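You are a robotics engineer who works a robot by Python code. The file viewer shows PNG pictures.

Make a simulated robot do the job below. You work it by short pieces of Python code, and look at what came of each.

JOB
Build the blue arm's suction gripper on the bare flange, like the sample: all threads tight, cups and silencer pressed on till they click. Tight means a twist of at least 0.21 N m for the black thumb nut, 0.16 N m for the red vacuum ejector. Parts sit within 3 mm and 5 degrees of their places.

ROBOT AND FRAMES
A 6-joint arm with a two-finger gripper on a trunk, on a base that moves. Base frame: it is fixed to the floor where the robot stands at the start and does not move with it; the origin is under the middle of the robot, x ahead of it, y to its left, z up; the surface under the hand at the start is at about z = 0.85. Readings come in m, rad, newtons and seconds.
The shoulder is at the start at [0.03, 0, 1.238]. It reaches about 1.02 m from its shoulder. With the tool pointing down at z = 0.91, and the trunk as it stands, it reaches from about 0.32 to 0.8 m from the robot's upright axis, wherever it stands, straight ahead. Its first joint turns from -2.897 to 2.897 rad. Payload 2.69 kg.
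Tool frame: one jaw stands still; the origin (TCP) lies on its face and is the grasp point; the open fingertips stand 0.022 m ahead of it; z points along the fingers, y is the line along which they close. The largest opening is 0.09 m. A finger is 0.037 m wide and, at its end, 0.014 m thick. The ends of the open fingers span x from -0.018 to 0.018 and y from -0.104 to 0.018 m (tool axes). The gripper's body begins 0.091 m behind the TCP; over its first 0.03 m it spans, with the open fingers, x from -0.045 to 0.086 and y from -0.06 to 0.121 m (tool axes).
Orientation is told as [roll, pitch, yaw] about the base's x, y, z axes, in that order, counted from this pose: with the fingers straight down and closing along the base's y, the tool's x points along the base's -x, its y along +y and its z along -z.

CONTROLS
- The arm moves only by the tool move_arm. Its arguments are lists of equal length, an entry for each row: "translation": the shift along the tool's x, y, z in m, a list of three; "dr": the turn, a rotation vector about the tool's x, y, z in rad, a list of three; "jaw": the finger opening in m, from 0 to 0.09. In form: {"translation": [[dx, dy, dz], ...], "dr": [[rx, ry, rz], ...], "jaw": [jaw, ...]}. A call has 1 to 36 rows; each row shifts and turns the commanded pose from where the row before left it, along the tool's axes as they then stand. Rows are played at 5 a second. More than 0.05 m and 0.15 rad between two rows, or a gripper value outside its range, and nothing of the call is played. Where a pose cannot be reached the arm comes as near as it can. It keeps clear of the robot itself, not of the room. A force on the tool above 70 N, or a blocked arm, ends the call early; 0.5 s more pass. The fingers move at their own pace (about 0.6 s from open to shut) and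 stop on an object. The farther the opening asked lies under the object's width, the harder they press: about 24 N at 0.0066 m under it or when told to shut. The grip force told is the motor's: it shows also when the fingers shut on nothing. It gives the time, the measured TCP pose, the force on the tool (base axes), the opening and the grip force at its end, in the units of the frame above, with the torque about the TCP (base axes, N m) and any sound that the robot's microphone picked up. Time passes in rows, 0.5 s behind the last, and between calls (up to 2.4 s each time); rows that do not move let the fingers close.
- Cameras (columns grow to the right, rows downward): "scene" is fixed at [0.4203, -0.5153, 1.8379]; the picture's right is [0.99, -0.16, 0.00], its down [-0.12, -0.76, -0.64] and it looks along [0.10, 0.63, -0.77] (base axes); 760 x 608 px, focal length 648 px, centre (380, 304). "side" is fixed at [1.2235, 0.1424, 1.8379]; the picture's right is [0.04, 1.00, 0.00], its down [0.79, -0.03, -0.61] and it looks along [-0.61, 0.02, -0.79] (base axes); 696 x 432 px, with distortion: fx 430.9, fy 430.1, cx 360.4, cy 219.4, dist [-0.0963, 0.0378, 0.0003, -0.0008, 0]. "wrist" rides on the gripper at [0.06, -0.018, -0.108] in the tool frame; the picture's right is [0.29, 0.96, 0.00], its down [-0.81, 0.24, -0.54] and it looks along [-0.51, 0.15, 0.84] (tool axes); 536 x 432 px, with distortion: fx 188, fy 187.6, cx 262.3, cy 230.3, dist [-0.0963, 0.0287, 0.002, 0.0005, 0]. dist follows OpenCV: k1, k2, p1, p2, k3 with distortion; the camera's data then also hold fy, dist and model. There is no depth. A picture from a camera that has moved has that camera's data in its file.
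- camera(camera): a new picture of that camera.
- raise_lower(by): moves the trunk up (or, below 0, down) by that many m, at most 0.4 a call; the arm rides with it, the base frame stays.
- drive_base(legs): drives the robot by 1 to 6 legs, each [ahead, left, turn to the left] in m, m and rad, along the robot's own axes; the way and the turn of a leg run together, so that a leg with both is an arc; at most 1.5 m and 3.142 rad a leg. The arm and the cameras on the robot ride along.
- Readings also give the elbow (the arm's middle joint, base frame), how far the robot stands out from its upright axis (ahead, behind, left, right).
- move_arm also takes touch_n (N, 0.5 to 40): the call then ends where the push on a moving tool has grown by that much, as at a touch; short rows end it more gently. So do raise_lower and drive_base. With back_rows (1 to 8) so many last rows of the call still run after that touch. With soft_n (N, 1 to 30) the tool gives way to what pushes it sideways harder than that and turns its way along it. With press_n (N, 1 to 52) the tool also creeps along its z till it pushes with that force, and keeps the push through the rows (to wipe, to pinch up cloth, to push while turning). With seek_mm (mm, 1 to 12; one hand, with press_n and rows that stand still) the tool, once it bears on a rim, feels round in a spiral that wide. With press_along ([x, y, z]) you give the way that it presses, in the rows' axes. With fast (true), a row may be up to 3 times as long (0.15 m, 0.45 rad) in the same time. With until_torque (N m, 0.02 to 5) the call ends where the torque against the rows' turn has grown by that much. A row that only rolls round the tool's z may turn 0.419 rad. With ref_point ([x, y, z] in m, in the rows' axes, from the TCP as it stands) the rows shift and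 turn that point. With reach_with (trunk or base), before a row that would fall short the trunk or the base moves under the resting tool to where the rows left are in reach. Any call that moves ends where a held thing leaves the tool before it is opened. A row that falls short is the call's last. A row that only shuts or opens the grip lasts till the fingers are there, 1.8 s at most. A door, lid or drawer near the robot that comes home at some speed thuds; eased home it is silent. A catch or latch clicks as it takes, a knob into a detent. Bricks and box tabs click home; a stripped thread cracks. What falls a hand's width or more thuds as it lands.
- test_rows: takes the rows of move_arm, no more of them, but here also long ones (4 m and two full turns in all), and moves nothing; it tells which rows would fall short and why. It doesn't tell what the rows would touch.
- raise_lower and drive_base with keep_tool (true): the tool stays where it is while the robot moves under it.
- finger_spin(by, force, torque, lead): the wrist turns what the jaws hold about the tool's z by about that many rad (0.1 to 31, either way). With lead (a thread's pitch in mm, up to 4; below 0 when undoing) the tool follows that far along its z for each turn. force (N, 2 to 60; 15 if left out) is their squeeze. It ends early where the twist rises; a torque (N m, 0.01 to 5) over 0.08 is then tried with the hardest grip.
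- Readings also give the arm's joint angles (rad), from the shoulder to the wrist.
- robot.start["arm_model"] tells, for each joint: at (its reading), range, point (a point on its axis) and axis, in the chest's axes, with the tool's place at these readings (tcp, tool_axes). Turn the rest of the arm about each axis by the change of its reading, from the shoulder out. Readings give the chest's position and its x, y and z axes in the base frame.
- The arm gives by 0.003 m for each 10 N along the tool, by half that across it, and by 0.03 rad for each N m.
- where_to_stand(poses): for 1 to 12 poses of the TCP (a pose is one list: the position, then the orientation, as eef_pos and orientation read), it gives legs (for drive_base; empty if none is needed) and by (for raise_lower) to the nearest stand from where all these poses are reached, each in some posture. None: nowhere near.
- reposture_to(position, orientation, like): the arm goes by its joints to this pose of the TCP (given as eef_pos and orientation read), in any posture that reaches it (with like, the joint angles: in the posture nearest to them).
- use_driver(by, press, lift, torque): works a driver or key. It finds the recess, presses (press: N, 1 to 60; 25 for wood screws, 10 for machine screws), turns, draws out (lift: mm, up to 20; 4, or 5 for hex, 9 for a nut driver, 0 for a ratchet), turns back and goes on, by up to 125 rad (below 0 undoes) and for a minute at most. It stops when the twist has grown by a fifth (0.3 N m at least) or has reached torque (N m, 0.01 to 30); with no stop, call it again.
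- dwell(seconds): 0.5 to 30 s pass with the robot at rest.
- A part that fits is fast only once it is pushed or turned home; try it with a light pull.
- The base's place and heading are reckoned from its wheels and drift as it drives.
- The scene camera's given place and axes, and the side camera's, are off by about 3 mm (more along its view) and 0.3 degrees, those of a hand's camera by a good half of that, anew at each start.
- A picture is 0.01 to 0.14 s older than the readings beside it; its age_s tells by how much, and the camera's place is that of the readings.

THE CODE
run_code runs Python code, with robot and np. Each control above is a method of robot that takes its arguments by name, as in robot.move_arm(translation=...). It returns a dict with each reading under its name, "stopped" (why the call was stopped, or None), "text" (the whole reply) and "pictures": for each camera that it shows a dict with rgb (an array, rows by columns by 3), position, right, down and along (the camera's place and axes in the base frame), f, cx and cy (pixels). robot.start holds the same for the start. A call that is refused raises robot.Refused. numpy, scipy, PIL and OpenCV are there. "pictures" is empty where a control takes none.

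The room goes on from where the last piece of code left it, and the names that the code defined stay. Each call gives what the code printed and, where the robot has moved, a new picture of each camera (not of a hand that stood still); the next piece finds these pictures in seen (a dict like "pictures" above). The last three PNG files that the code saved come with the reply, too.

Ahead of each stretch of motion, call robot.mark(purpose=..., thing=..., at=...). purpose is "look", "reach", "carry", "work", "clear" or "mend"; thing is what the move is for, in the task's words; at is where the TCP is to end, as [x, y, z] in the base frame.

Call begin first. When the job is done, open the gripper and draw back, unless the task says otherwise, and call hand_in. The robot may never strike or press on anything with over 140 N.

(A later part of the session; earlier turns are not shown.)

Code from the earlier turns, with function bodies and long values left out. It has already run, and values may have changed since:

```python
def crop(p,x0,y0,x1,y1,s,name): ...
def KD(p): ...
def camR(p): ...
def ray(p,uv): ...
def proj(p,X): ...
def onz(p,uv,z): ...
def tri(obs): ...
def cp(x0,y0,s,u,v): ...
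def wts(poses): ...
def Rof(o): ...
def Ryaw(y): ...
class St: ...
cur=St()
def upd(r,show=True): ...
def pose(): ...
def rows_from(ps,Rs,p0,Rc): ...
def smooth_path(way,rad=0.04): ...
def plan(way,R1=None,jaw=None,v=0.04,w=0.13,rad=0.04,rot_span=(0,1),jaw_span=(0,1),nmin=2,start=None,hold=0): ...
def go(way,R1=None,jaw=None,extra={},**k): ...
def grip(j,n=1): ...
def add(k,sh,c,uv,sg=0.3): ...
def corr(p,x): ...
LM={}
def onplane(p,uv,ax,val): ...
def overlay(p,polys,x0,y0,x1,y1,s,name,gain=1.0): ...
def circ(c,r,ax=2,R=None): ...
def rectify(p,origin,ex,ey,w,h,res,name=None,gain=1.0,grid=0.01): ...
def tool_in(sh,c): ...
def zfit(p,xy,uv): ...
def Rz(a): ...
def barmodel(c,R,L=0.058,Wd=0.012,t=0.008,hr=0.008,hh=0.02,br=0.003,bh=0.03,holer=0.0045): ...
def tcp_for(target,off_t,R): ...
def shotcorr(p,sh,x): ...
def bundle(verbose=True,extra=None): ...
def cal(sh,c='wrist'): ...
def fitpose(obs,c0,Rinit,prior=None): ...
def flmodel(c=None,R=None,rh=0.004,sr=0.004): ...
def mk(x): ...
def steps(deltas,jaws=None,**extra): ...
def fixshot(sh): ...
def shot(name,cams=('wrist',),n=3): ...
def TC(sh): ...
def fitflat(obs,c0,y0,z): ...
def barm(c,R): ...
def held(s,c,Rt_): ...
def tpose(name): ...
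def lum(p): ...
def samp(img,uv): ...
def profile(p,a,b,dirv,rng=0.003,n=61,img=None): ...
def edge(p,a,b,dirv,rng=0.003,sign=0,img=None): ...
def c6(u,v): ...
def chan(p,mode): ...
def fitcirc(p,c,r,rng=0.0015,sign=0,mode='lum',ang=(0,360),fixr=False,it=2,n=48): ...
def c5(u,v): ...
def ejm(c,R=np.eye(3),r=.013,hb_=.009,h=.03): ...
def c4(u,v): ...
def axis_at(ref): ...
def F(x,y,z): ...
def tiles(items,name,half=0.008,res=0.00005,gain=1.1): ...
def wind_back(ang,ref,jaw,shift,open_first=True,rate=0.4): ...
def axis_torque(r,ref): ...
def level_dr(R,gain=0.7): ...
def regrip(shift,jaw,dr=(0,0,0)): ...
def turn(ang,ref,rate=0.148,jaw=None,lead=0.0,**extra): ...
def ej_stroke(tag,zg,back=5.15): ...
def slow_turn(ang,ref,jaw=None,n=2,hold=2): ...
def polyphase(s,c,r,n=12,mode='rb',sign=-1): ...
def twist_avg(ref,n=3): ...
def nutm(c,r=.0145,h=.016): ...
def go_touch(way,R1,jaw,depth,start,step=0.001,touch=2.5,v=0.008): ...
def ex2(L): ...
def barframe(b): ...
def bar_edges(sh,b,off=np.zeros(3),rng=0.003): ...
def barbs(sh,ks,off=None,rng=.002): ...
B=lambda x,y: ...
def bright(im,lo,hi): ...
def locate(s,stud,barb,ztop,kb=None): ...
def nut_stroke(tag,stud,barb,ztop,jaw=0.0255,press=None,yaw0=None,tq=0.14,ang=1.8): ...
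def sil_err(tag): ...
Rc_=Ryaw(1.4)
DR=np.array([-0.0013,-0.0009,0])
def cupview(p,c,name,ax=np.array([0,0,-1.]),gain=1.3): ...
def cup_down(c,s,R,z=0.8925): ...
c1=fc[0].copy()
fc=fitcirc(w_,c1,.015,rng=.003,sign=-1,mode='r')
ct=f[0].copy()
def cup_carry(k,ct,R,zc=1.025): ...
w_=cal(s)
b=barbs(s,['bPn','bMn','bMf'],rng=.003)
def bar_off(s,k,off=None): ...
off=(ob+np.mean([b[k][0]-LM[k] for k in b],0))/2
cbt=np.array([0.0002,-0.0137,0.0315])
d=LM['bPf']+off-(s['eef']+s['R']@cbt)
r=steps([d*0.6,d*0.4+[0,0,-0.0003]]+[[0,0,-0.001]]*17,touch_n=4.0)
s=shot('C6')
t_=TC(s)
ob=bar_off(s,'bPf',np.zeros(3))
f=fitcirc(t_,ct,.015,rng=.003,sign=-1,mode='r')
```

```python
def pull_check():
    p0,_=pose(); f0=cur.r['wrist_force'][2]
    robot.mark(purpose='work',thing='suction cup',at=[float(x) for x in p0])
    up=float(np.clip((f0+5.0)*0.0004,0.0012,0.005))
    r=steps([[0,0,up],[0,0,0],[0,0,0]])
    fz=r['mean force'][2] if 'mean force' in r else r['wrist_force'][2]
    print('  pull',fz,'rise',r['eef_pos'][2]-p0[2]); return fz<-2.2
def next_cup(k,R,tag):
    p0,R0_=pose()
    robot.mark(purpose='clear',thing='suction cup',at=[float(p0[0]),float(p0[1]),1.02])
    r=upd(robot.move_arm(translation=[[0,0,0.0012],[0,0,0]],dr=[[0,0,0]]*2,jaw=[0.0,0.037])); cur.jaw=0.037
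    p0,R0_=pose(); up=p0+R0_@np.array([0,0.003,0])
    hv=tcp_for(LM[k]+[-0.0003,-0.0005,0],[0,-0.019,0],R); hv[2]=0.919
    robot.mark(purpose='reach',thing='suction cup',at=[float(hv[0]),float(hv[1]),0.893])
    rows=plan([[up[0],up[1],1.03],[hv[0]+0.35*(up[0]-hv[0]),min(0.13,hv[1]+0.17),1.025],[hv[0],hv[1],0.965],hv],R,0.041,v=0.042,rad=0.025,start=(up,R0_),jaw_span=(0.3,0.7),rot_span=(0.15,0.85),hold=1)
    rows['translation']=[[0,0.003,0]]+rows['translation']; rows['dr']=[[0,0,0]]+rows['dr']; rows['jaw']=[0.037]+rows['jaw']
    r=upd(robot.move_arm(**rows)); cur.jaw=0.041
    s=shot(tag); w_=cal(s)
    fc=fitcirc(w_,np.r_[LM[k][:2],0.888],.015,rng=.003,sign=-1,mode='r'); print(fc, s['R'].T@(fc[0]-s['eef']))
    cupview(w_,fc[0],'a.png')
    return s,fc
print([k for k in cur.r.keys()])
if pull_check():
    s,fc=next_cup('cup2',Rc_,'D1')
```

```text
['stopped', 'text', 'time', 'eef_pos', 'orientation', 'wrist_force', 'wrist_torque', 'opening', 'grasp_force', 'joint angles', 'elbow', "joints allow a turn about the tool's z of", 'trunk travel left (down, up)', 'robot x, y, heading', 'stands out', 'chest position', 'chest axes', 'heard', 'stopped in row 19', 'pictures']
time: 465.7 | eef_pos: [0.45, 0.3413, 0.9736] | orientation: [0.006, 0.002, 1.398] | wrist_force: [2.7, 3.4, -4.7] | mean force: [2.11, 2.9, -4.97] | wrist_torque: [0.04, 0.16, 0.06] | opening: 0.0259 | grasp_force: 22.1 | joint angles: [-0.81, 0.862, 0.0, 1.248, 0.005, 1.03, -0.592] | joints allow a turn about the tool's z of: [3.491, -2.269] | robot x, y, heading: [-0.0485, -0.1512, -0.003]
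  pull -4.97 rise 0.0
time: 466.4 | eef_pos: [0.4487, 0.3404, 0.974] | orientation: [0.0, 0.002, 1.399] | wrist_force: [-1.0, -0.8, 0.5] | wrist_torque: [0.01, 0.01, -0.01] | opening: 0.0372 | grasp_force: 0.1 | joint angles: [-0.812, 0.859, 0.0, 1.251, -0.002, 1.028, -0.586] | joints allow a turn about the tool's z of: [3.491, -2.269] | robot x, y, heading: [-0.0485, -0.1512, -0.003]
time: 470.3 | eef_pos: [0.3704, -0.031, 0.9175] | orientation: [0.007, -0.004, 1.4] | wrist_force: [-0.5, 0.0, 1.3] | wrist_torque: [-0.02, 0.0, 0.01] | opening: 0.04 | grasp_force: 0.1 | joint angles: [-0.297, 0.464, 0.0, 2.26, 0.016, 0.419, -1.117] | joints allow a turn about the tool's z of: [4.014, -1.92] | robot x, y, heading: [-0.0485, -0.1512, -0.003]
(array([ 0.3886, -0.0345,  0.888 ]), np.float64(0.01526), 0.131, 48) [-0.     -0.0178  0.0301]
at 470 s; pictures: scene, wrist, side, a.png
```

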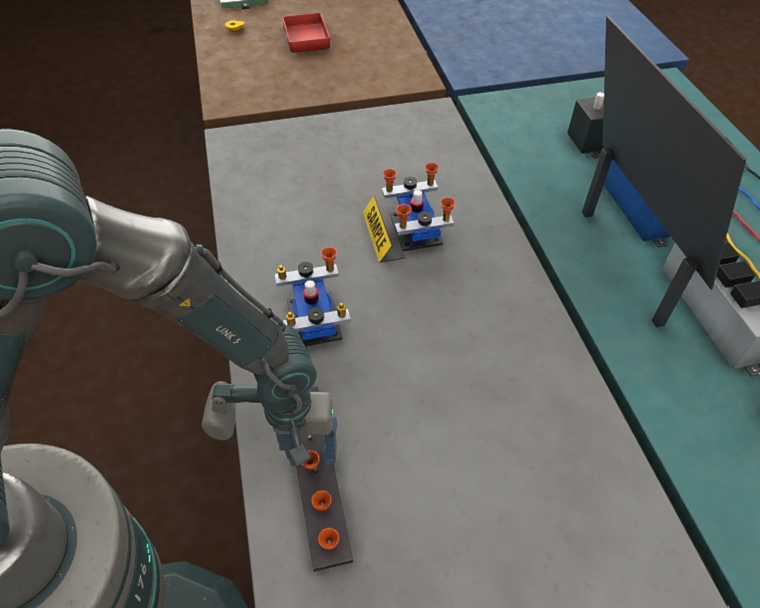

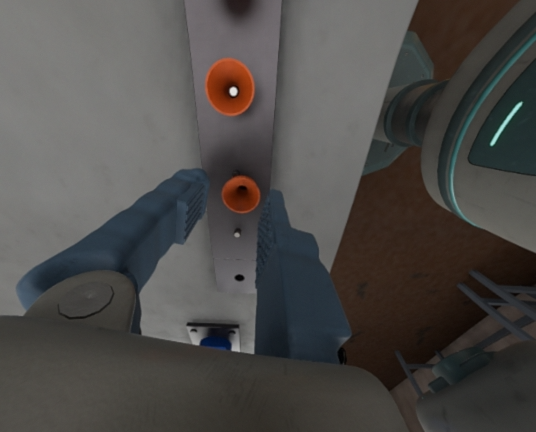

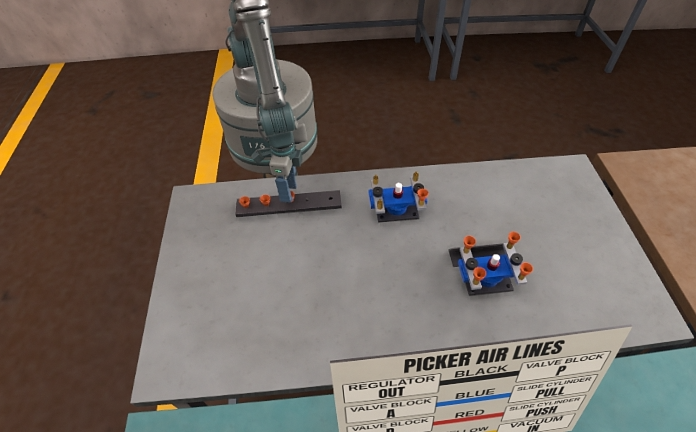

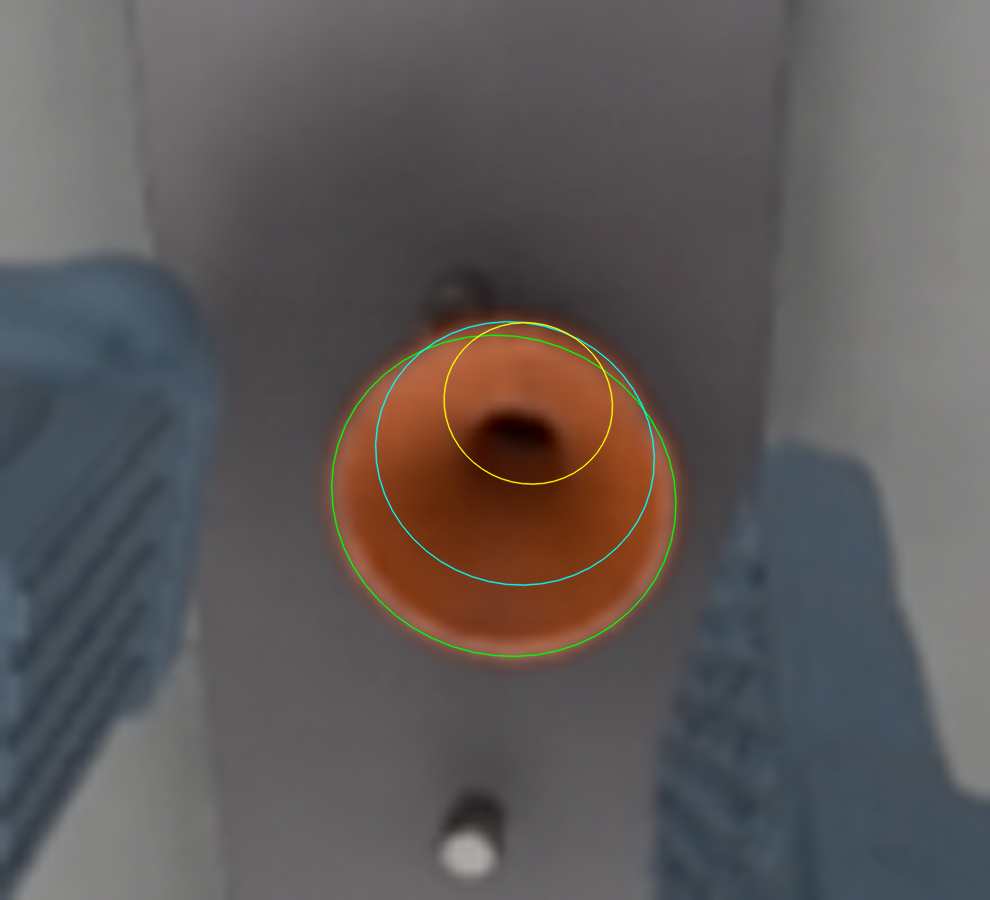

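```python
def cup_grip(fc,s,R,tag):
    c1=fc[0].copy()
    r=cup_down(c1,s,R)
    assert r['stopped'] is None
    s=shot(tag+'2'); w_=cal(s)
    f=fitcirc(w_,c1,.015,rng=.003,sign=-1,mode='r'); ct=s['R'].T@(f[0]-s['eef']); print(f,ct)
    sh=np.array([ct[0]*0.6,(ct[1]+0.0143)*0.85,(ct[2]-0.005)*0.7]); assert np.abs(sh).max()<0.0045
    r=upd(robot.move_arm(translation=[(sh*0.6).tolist(),(sh*0.4).tolist(),[0,0,0],[0,0,0],[0,0,0]],dr=[[0,0,0]]*5,jaw=[0.036,0.033,0.029,0.0255,0.0])); cur.jaw=0.0
    s=shot(tag+'3'); w_=cal(s)
    f=fitcirc(w_,f[0],.015,rng=.003,sign=-1,mode='r'); ct=s['R'].T@(f[0]-s['eef']); print(f,ct)
    cupview(w_,f[0],'b.png')
    return ct,r
ct,r=cup_grip(fc,s,Rc_,'D')
```

```text
time: 471.9 | eef_pos: [0.3702, -0.0325, 0.8927] | orientation: [-0.002, -0.002, 1.397] | wrist_force: [0.5, 0.5, 0.0] | wrist_torque: [-0.02, 0.01, 0.03] | opening: 0.0373 | grasp_force: 0.1 | joint angles: [-0.297, 0.525, 0.0, 2.265, 0.003, 0.346, -1.107] | joints allow a turn about the tool's z of: [4.014, -1.92] | robot x, y, heading: [-0.0485, -0.1512, -0.003]
(array([ 0.3879, -0.0349,  0.888 ]), np.float64(0.01503), 0.101, 48) [-0.     -0.0173  0.004 ]
time: 473.8 | eef_pos: [0.3732, -0.0321, 0.8937] | orientation: [-0.006, 0.0, 1.397] | wrist_force: [-0.5, 0.5, 1.0] | mean force: [0.17, -0.06, 0.64] | wrist_torque: [0.04, -0.01, 0.0] | opening: 0.0265 | grasp_force: 23.2 | joint angles: [-0.297, 0.525, 0.0, 2.26, -0.009, 0.347, -1.094] | joints allow a turn about the tool's z of: [4.014, -1.92] | robot x, y, heading: [-0.0485, -0.1512, -0.003]
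(array([ 0.3877, -0.0336,  0.888 ]), np.float64(0.01512), 0.121, 48) [-0.001  -0.0137  0.0055]
at 474 s; pictures: scene, wrist, side, b.png
```

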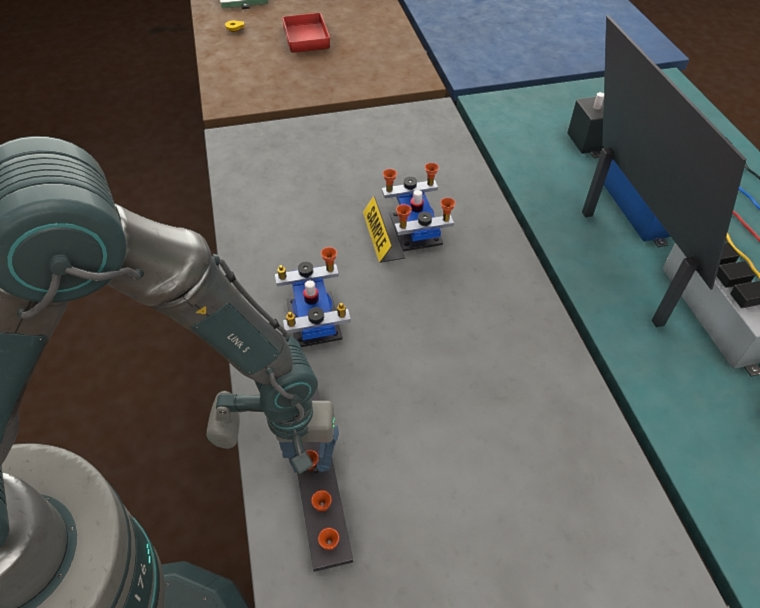

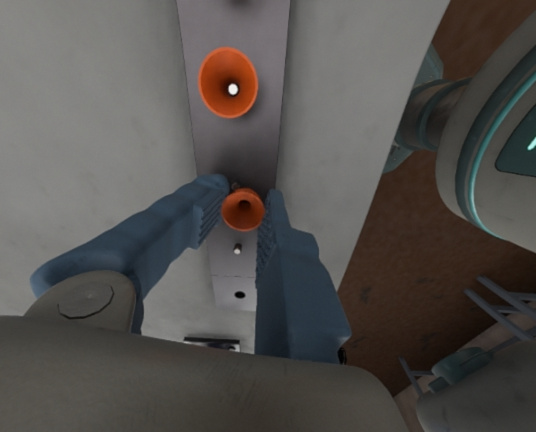

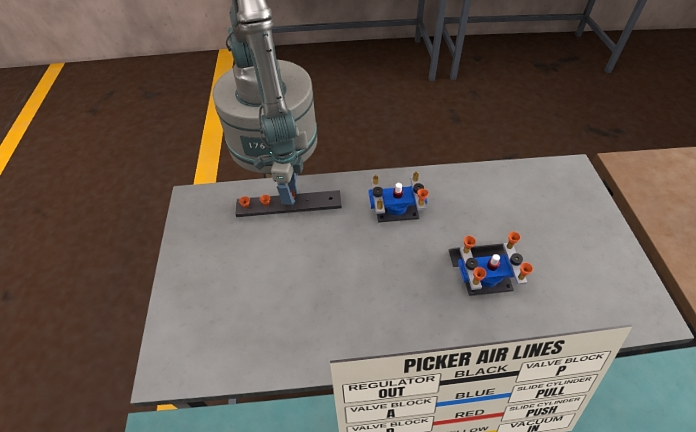

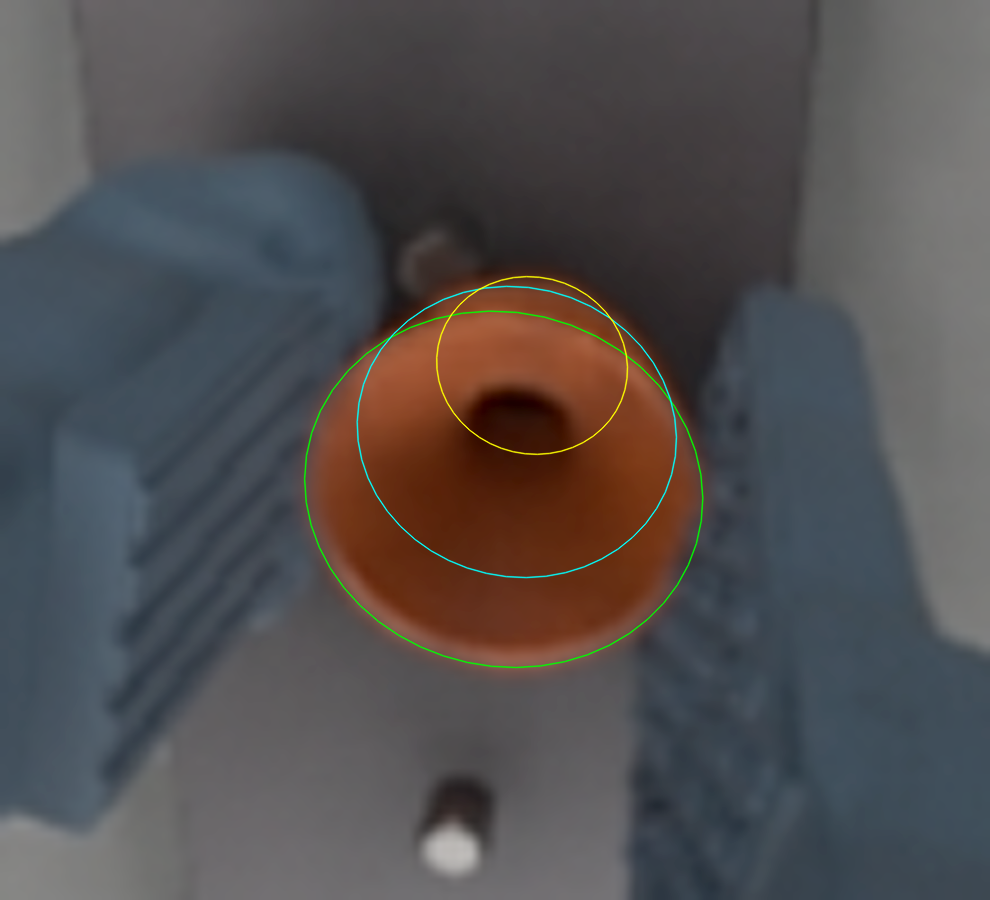

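```python
DR=np.array([-0.0005,0.0003,0])
r=cup_carry('bPn',ct,Rc_,zc=1.03)
def cup_look(tag,k,ks,ct):
    s=shot(tag); t_=TC(s)
    b=barbs(s,ks,rng=.003) if ks else {}
    ob=bar_off(s,k)
    f=fitcirc(t_,ct,.015,rng=.003,sign=-1,mode='r'); print(f)
    cupview(t_,f[0],'a.png',ax=np.array([0,0,1.]))
    bt=s['eef']+s['R']@(ct+[0,0,0.026]); print('bottom',bt,'err by bar',(LM[k]+ob-bt)*1000)
    return s,b,ob,bt
s,b,ob,bt=cup_look('D5','bPn',['bMn','bMf'],ct)
```

```text
time: 477.7 | eef_pos: [0.3582, 0.3366, 0.9879] | orientation: [-0.001, -0.001, 1.395] | wrist_force: [0.0, 0.2, -0.2] | wrist_torque: [-0.01, -0.01, 0.0] | opening: 0.0265 | grasp_force: 23.8 | joint angles: [-0.915, 0.695, 0.0, 1.531, 0.0, 0.913, -0.483] | joints allow a turn about the tool's z of: [3.491, -2.443] | robot x, y, heading: [-0.0485, -0.1512, -0.003]
   bMn [0.0069 0.0002 0.    ] (0.52, 12)
   bMf [-0.0048 -0.0039  0.    ] (0.594, 27)
  bar off [-1.803   0.1378  0.    ] (0.0, 1.26) (-0.02, 1.34)
(array([-0.0015, -0.0137,  0.0055]), np.float64(0.01527), 0.214, 46)
bottom [0.372  0.3347 0.9571] err by bar [-0.3153 -2.1121 -3.9334]
at 478 s; pictures: scene, wrist, side, t.png, a.png
```

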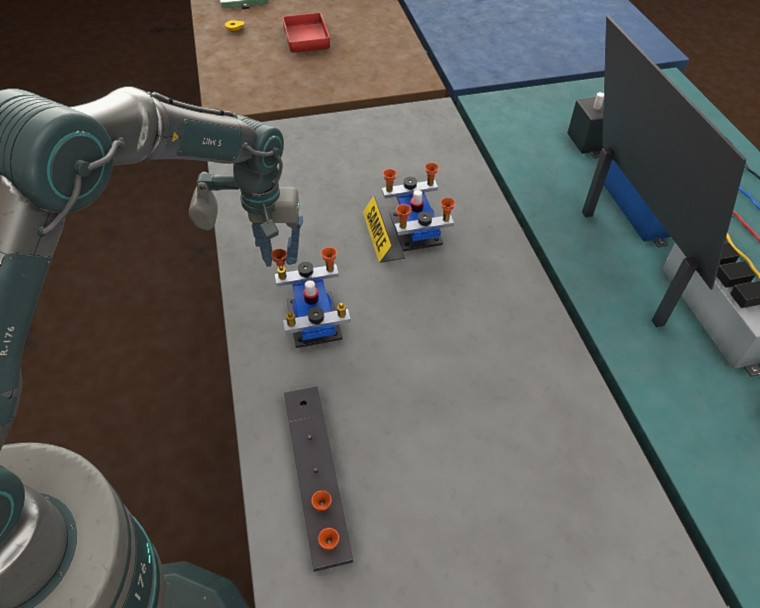

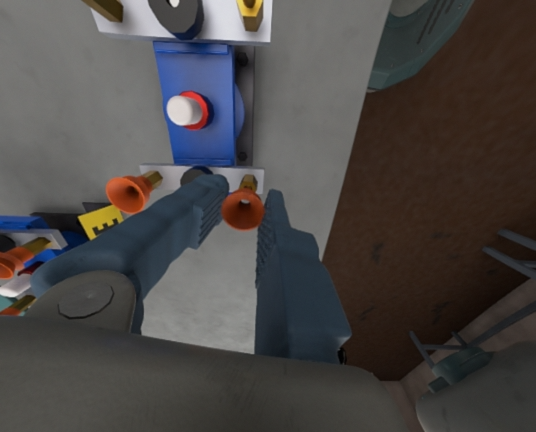

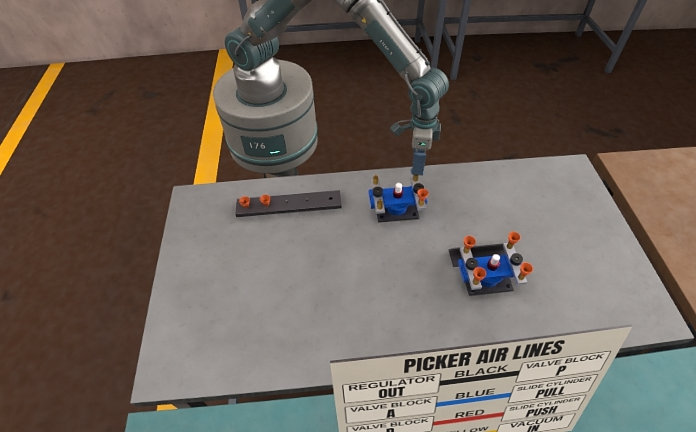

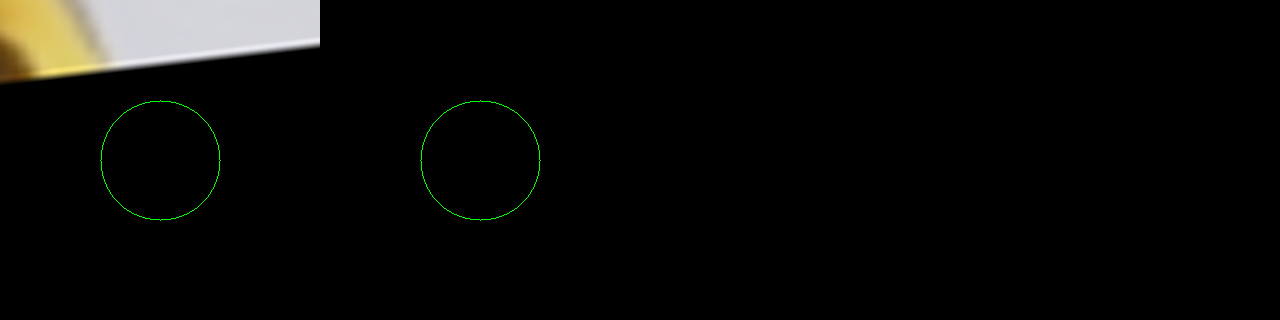

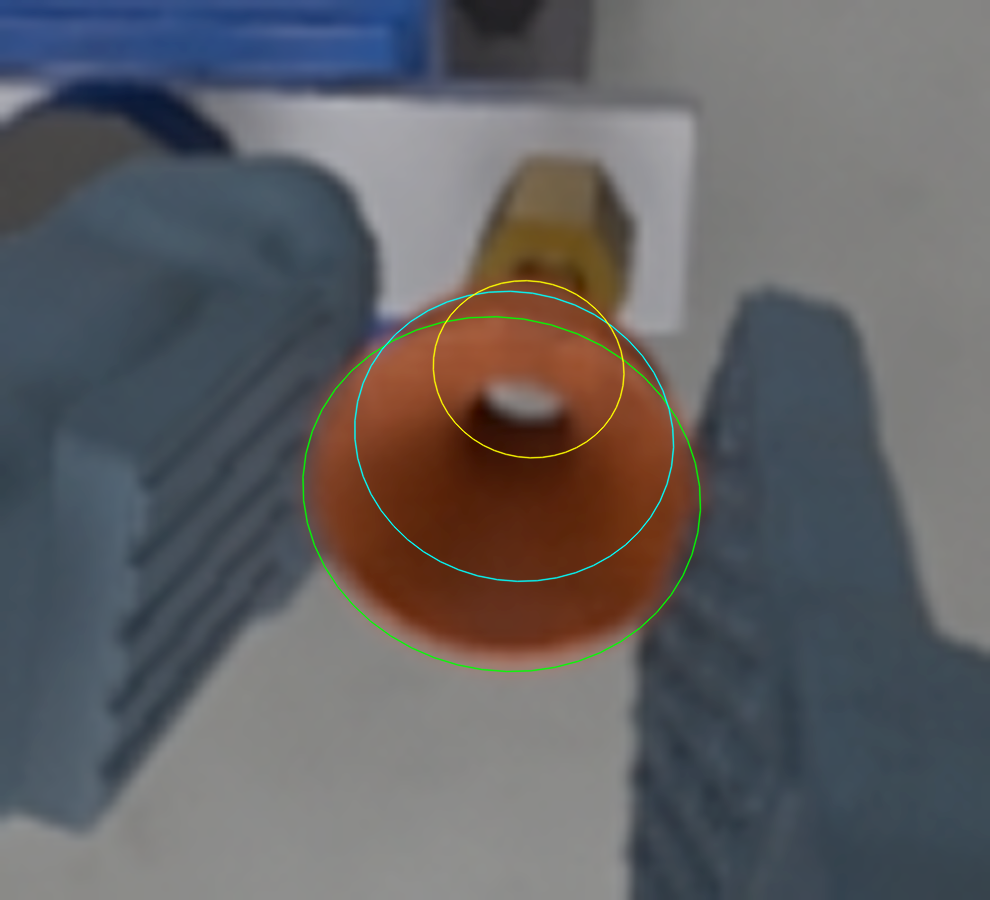

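```python
f1=fitcirc(cal(s),np.r_[(LM['bPf']+ob)[:2],0.968],.015,rng=.003,sign=-1,mode='r'); print('cup1 rim off',(f1[0]-LM['bPf'])*1000,f1[1:])
def cup_set(tag,k,d,ct):
    d=np.array([d[0],d[1],0]); assert np.linalg.norm(d)<0.006
    n=int(round((cur.r['eef_pos'][2]-(0.968+ct[2]))/0.001))+4
    r=steps([d*0.6,d*0.4+[0,0,-0.0003]]+[[0,0,-0.001]]*n,touch_n=4.0)
    s,b,ob,bt=cup_look(tag,k,[],ct)
    return r,s,ob,bt
r,s,ob,bt=cup_set('D6','bPn',LM['bPn']+ob-bt+[0.0001,0.0005,0],ct)
```

```text
cup1 rim off [-0.4488  1.1177 14.8096] (np.float64(0.01529), 0.137, 43)
time: 480.9 | eef_pos: [0.3585, 0.334, 0.9794] | orientation: [-0.001, 0.001, 1.395] | wrist_force: [-1.2, 0.2, 0.4] | wrist_torque: [0.02, 0.01, -0.03] | opening: 0.0265 | grasp_force: 23.7 | joint angles: [-0.911, 0.703, 0.0, 1.541, 0.0, 0.894, -0.487] | joints allow a turn about the tool's z of: [3.491, -2.443] | robot x, y, heading: [-0.0485, -0.1512, -0.003] | stopped in row 13: the force on the tool changed by as much as was asked; the commanded pose now lies on the row's line, as far along as the tool got
  bar off [-1.4803 -0.265   0.    ] (0.0, 1.44) (0.0, 1.76)
(array([-0.0015, -0.0136,  0.0055]), np.float64(0.01534), 0.258, 42)
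bottom [0.3726 0.3326 0.9474] err by bar [-0.6178 -0.4371  5.7463]
at 481 s; pictures: scene, wrist, side, a.png
```

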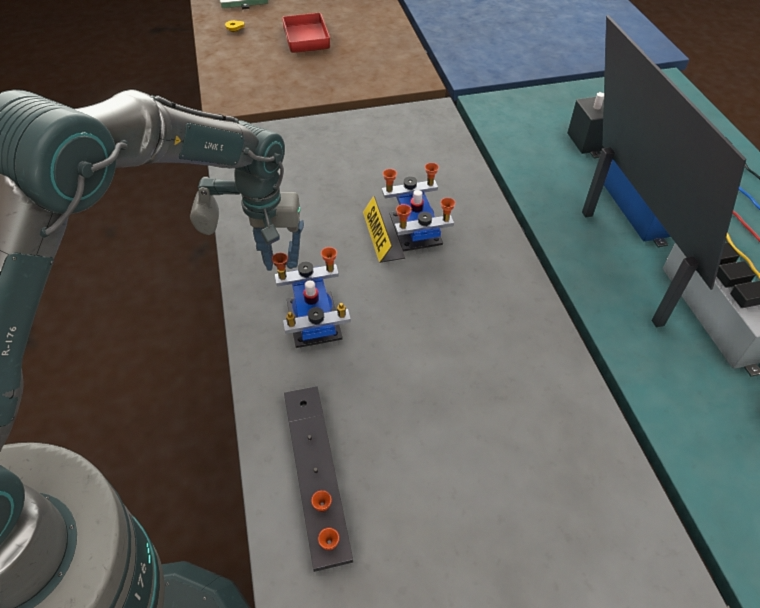

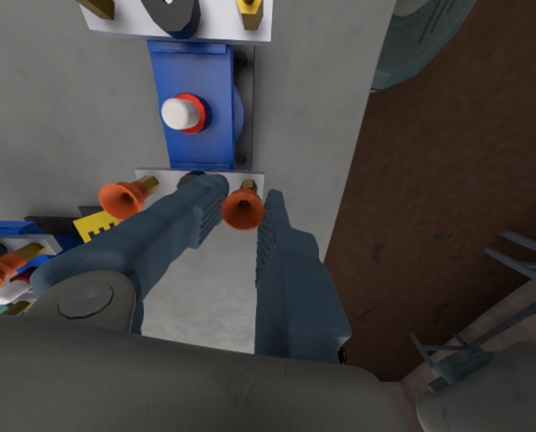

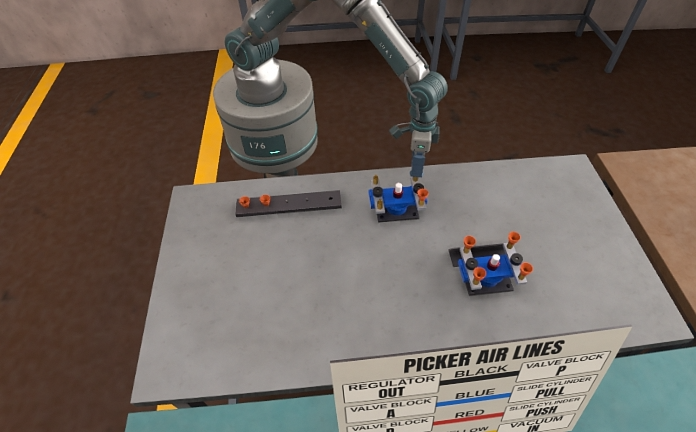

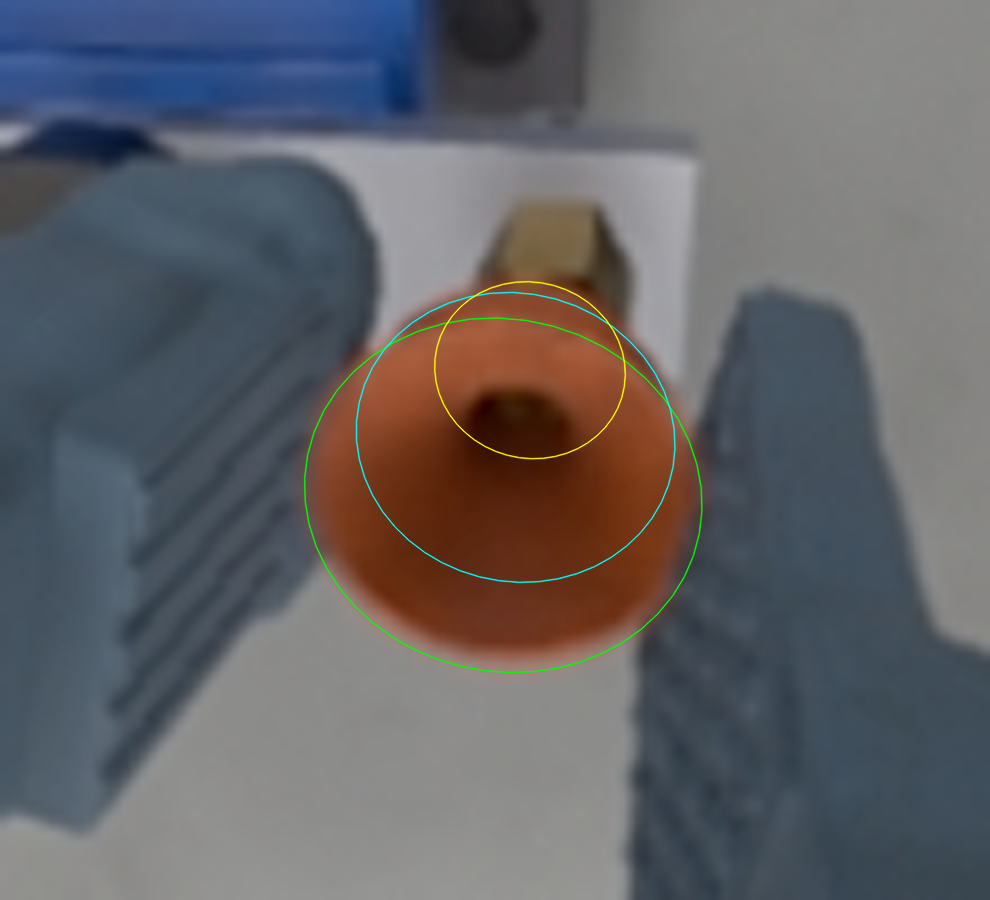

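```python
def cup_press(tag,k,ct,lat=(0,0)):
    p0,_=pose()
    robot.mark(purpose='work',thing='suction cup',at=[float(p0[0]),float(p0[1]),0.9735])
    n=int(round((p0[2]-(0.968+ct[2])+0.003)/0.0012))
    r=steps([[lat[0],lat[1],-0.0012]]+[[0,0,-0.0012]]*(n-1)+[[0,0,0]]*2,touch_n=14.0)
    s,b,ob,bt=cup_look(tag,k,[],ct); return r
r=cup_press('D7','bPn',ct,lat=(-0.0002,0))
```

```text
time: 482.8 | eef_pos: [0.3576, 0.3336, 0.9724] | orientation: [-0.002, -0.005, 1.397] | wrist_force: [-4.4, 4.4, 8.1] | mean force: [-2.77, 3.78, 6.95] | wrist_torque: [0.08, 0.01, 0.04] | opening: 0.0265 | grasp_force: 22.5 | joint angles: [-0.911, 0.71, 0.0, 1.546, 0.002, 0.874, -0.49] | joints allow a turn about the tool's z of: [3.491, -2.443] | robot x, y, heading: [-0.0485, -0.1512, -0.003] | heard: snap
  bar off [-1.4359 -0.1624  0.    ] (-0.0, 1.2) (-0.01, 1.6)
(array([-0.0016, -0.0137,  0.0055]), np.float64(0.01536), 0.215, 46)
bottom [0.3722 0.3328 0.9418] err by bar [-0.1905 -0.4821 11.3995]
at 483 s; pictures: scene, wrist, side, a.png
```

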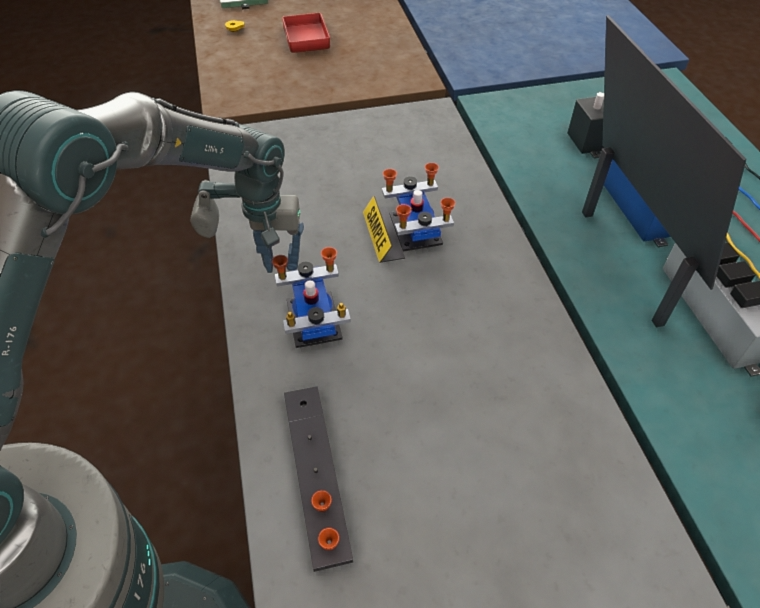

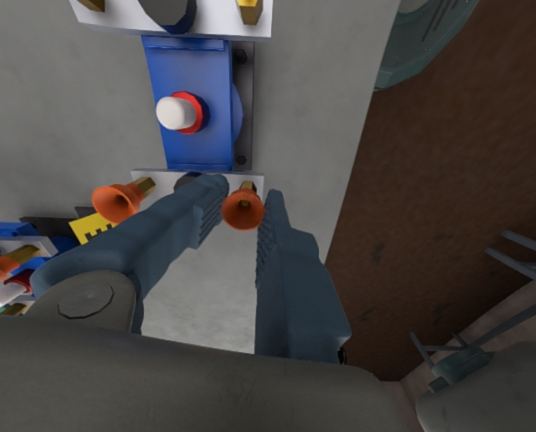

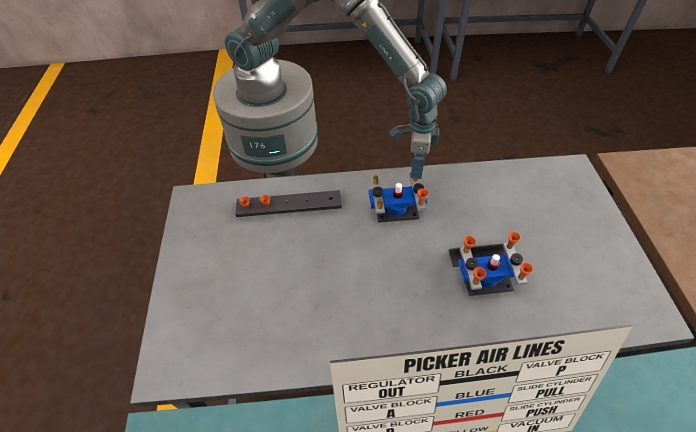

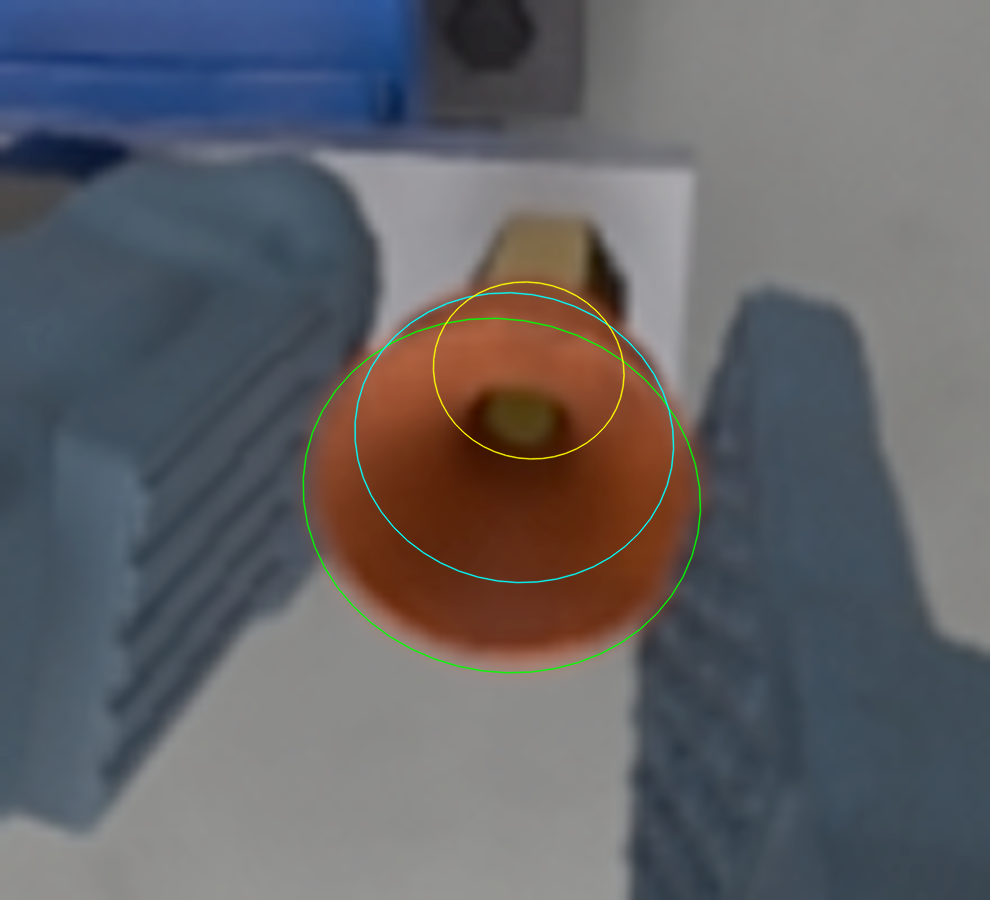

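```python
if pull_check():
    s,fc=next_cup('cup3',Rc_,'E1')
```

```text
time: 483.5 | eef_pos: [0.3576, 0.3336, 0.9725] | orientation: [-0.001, -0.005, 1.397] | wrist_force: [-1.7, 5.7, -5.7] | mean force: [-2.43, 5.51, -3.58] | wrist_torque: [0.12, -0.02, 0.03] | opening: 0.0265 | grasp_force: 22.9 | joint angles: [-0.909, 0.707, 0.0, 1.552, 0.002, 0.874, -0.492] | joints allow a turn about the tool's z of: [3.491, -2.443] | robot x, y, heading: [-0.0485, -0.1512, -0.003]
  pull -3.58 rise 9.999999999998899e-05
time: 484.2 | eef_pos: [0.3569, 0.3325, 0.9734] | orientation: [0.002, 0.005, 1.4] | wrist_force: [-4.2, 2.3, 0.6] | wrist_torque: [-0.02, 0.01, 0.04] | opening: 0.0372 | grasp_force: 0.1 | joint angles: [-0.911, 0.712, 0.0, 1.541, -0.002, 0.888, -0.489] | joints allow a turn about the tool's z of: [3.491, -2.443] | robot x, y, heading: [-0.0485, -0.1512, -0.003]
time: 488.9 | eef_pos: [0.3819, -0.101, 0.9163] | orientation: [-0.003, -0.005, 1.399] | wrist_force: [0.0, 0.4, 0.9] | wrist_torque: [0.01, -0.01, 0.0] | opening: 0.0404 | grasp_force: 0.2 | joint angles: [-0.124, 0.459, 0.0, 2.274, 0.009, 0.401, -1.286] | joints allow a turn about the tool's z of: [4.189, -1.745] | robot x, y, heading: [-0.0485, -0.1512, -0.003]
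(array([ 0.399 , -0.1046,  0.888 ]), np.float64(0.01521), 0.04, 48) [ 0.0008 -0.0166  0.0294]
at 489 s; pictures: scene, wrist, side, a.png
```

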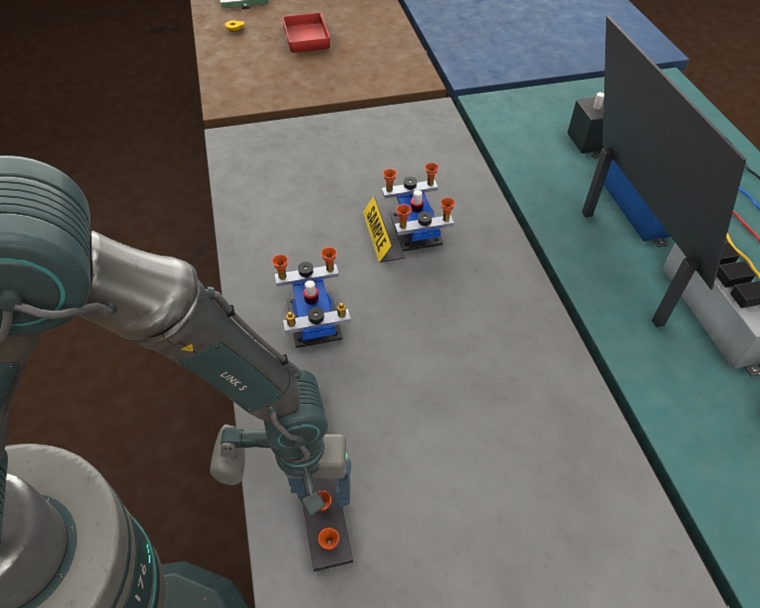

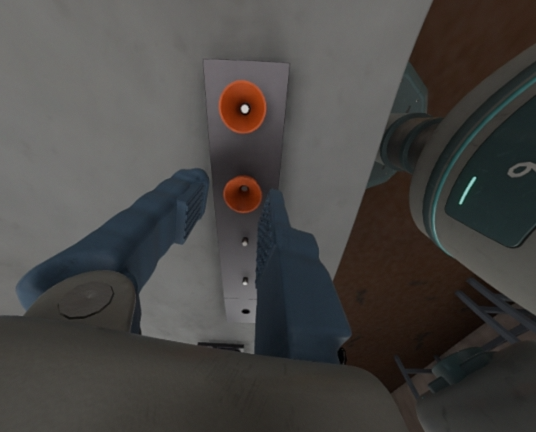

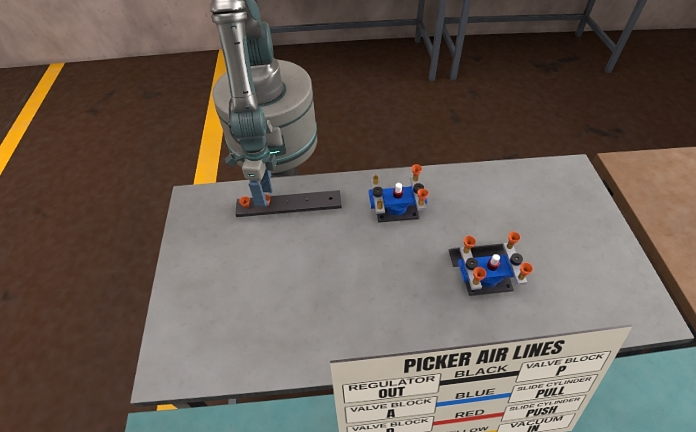

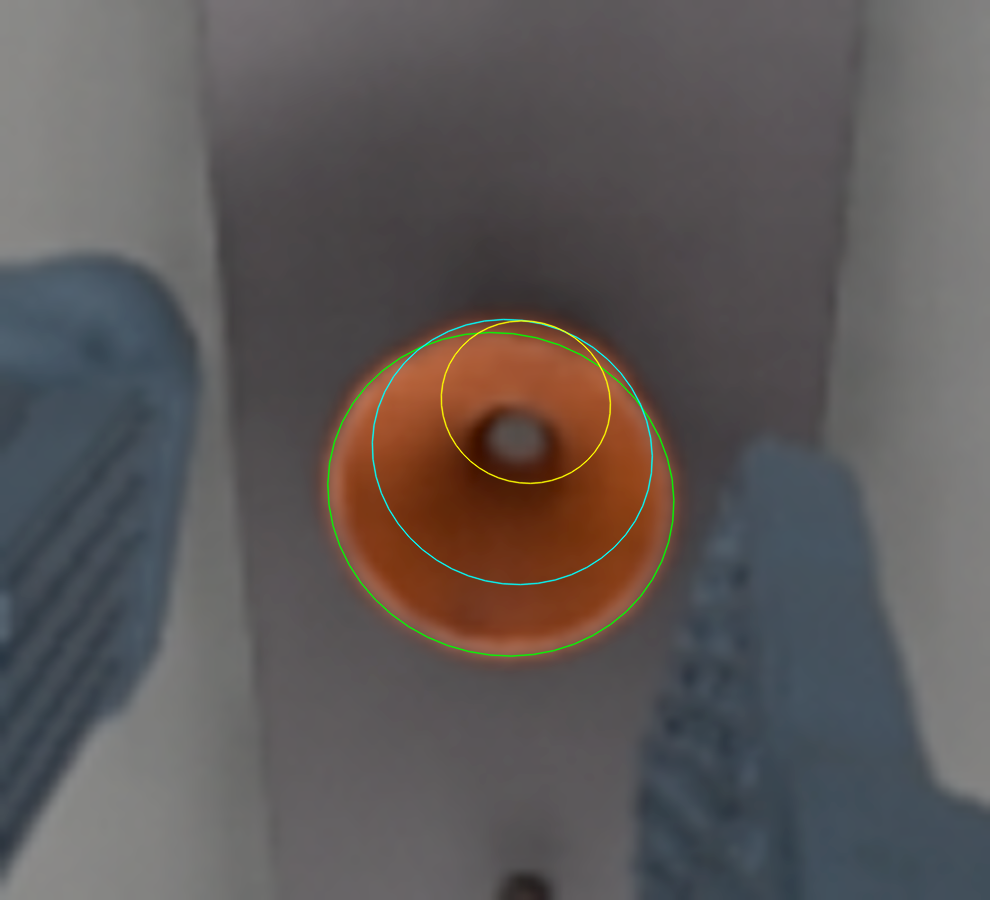

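```python
ct,r=cup_grip(fc,s,Rc_,'E')
assert abs(r['opening']-0.0262)<0.001 and abs(ct[1]+0.0137)<0.0006 and abs(ct[0])<0.003 and abs(ct[2]-0.005)<0.002
DR=np.array([-0.001,0.0,0])
r=cup_carry('bMf',ct,Rc_,zc=1.02)
s,b,ob,bt=cup_look('E5','bMf',['bMn'],ct)
```

```text
time: 490.6 | eef_pos: [0.3831, -0.101, 0.8925] | orientation: [-0.001, -0.004, 1.399] | wrist_force: [-0.3, -0.3, 0.2] | wrist_torque: [0.0, -0.03, -0.03] | opening: 0.0371 | grasp_force: 0.1 | joint angles: [-0.12, 0.52, 0.0, 2.274, 0.01, 0.342, -1.292] | joints allow a turn about the tool's z of: [4.189, -1.745] | robot x, y, heading: [-0.0485, -0.1512, -0.003]
(array([ 0.3996, -0.1052,  0.888 ]), np.float64(0.01508), 0.035, 48) [ 0.0003 -0.0164  0.0049]
time: 492.8 | eef_pos: [0.3845, -0.1019, 0.8931] | orientation: [0.001, 0.002, 1.401] | wrist_force: [0.2, -1.5, -0.7] | mean force: [0.16, -0.04, 0.38] | wrist_torque: [-0.05, -0.04, -0.03] | opening: 0.0266 | grasp_force: 22.3 | joint angles: [-0.124, 0.52, 0.0, 2.267, -0.007, 0.354, -1.274] | joints allow a turn about the tool's z of: [4.189, -1.745] | robot x, y, heading: [-0.0485, -0.1512, -0.003]
(array([ 0.3982, -0.1046,  0.888 ]), np.float64(0.01519), 0.16, 48) [-0.0005 -0.0137  0.0062]
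time: 497.0 | eef_pos: [0.457, 0.2229, 0.993] | orientation: [0.001, 0.002, 1.401] | wrist_force: [0.2, 0.2, 0.9] | wrist_torque: [-0.01, 0.03, -0.02] | opening: 0.0266 | grasp_force: 21.9 | joint angles: [-0.668, 0.668, 0.0, 1.566, -0.002, 0.908, -0.735] | joints allow a turn about the tool's z of: [3.665, -2.269] | robot x, y, heading: [-0.0485, -0.1512, -0.003]
   bMn [-0.0017 -0.0013  0.    ] (0.282, 32)
  bar off [-0.5892 -1.1543  0.    ] (-0.03, 0.8) (-0.01, 0.98)
(array([-0.0007, -0.0138,  0.0062]), np.float64(0.01521), 0.17, 45)
bottom [0.471  0.2206 0.9613] err by bar [ 1.1764  1.9891 -8.1579]
at 497 s; pictures: scene, wrist, side, b.png, t.png, a.png
```

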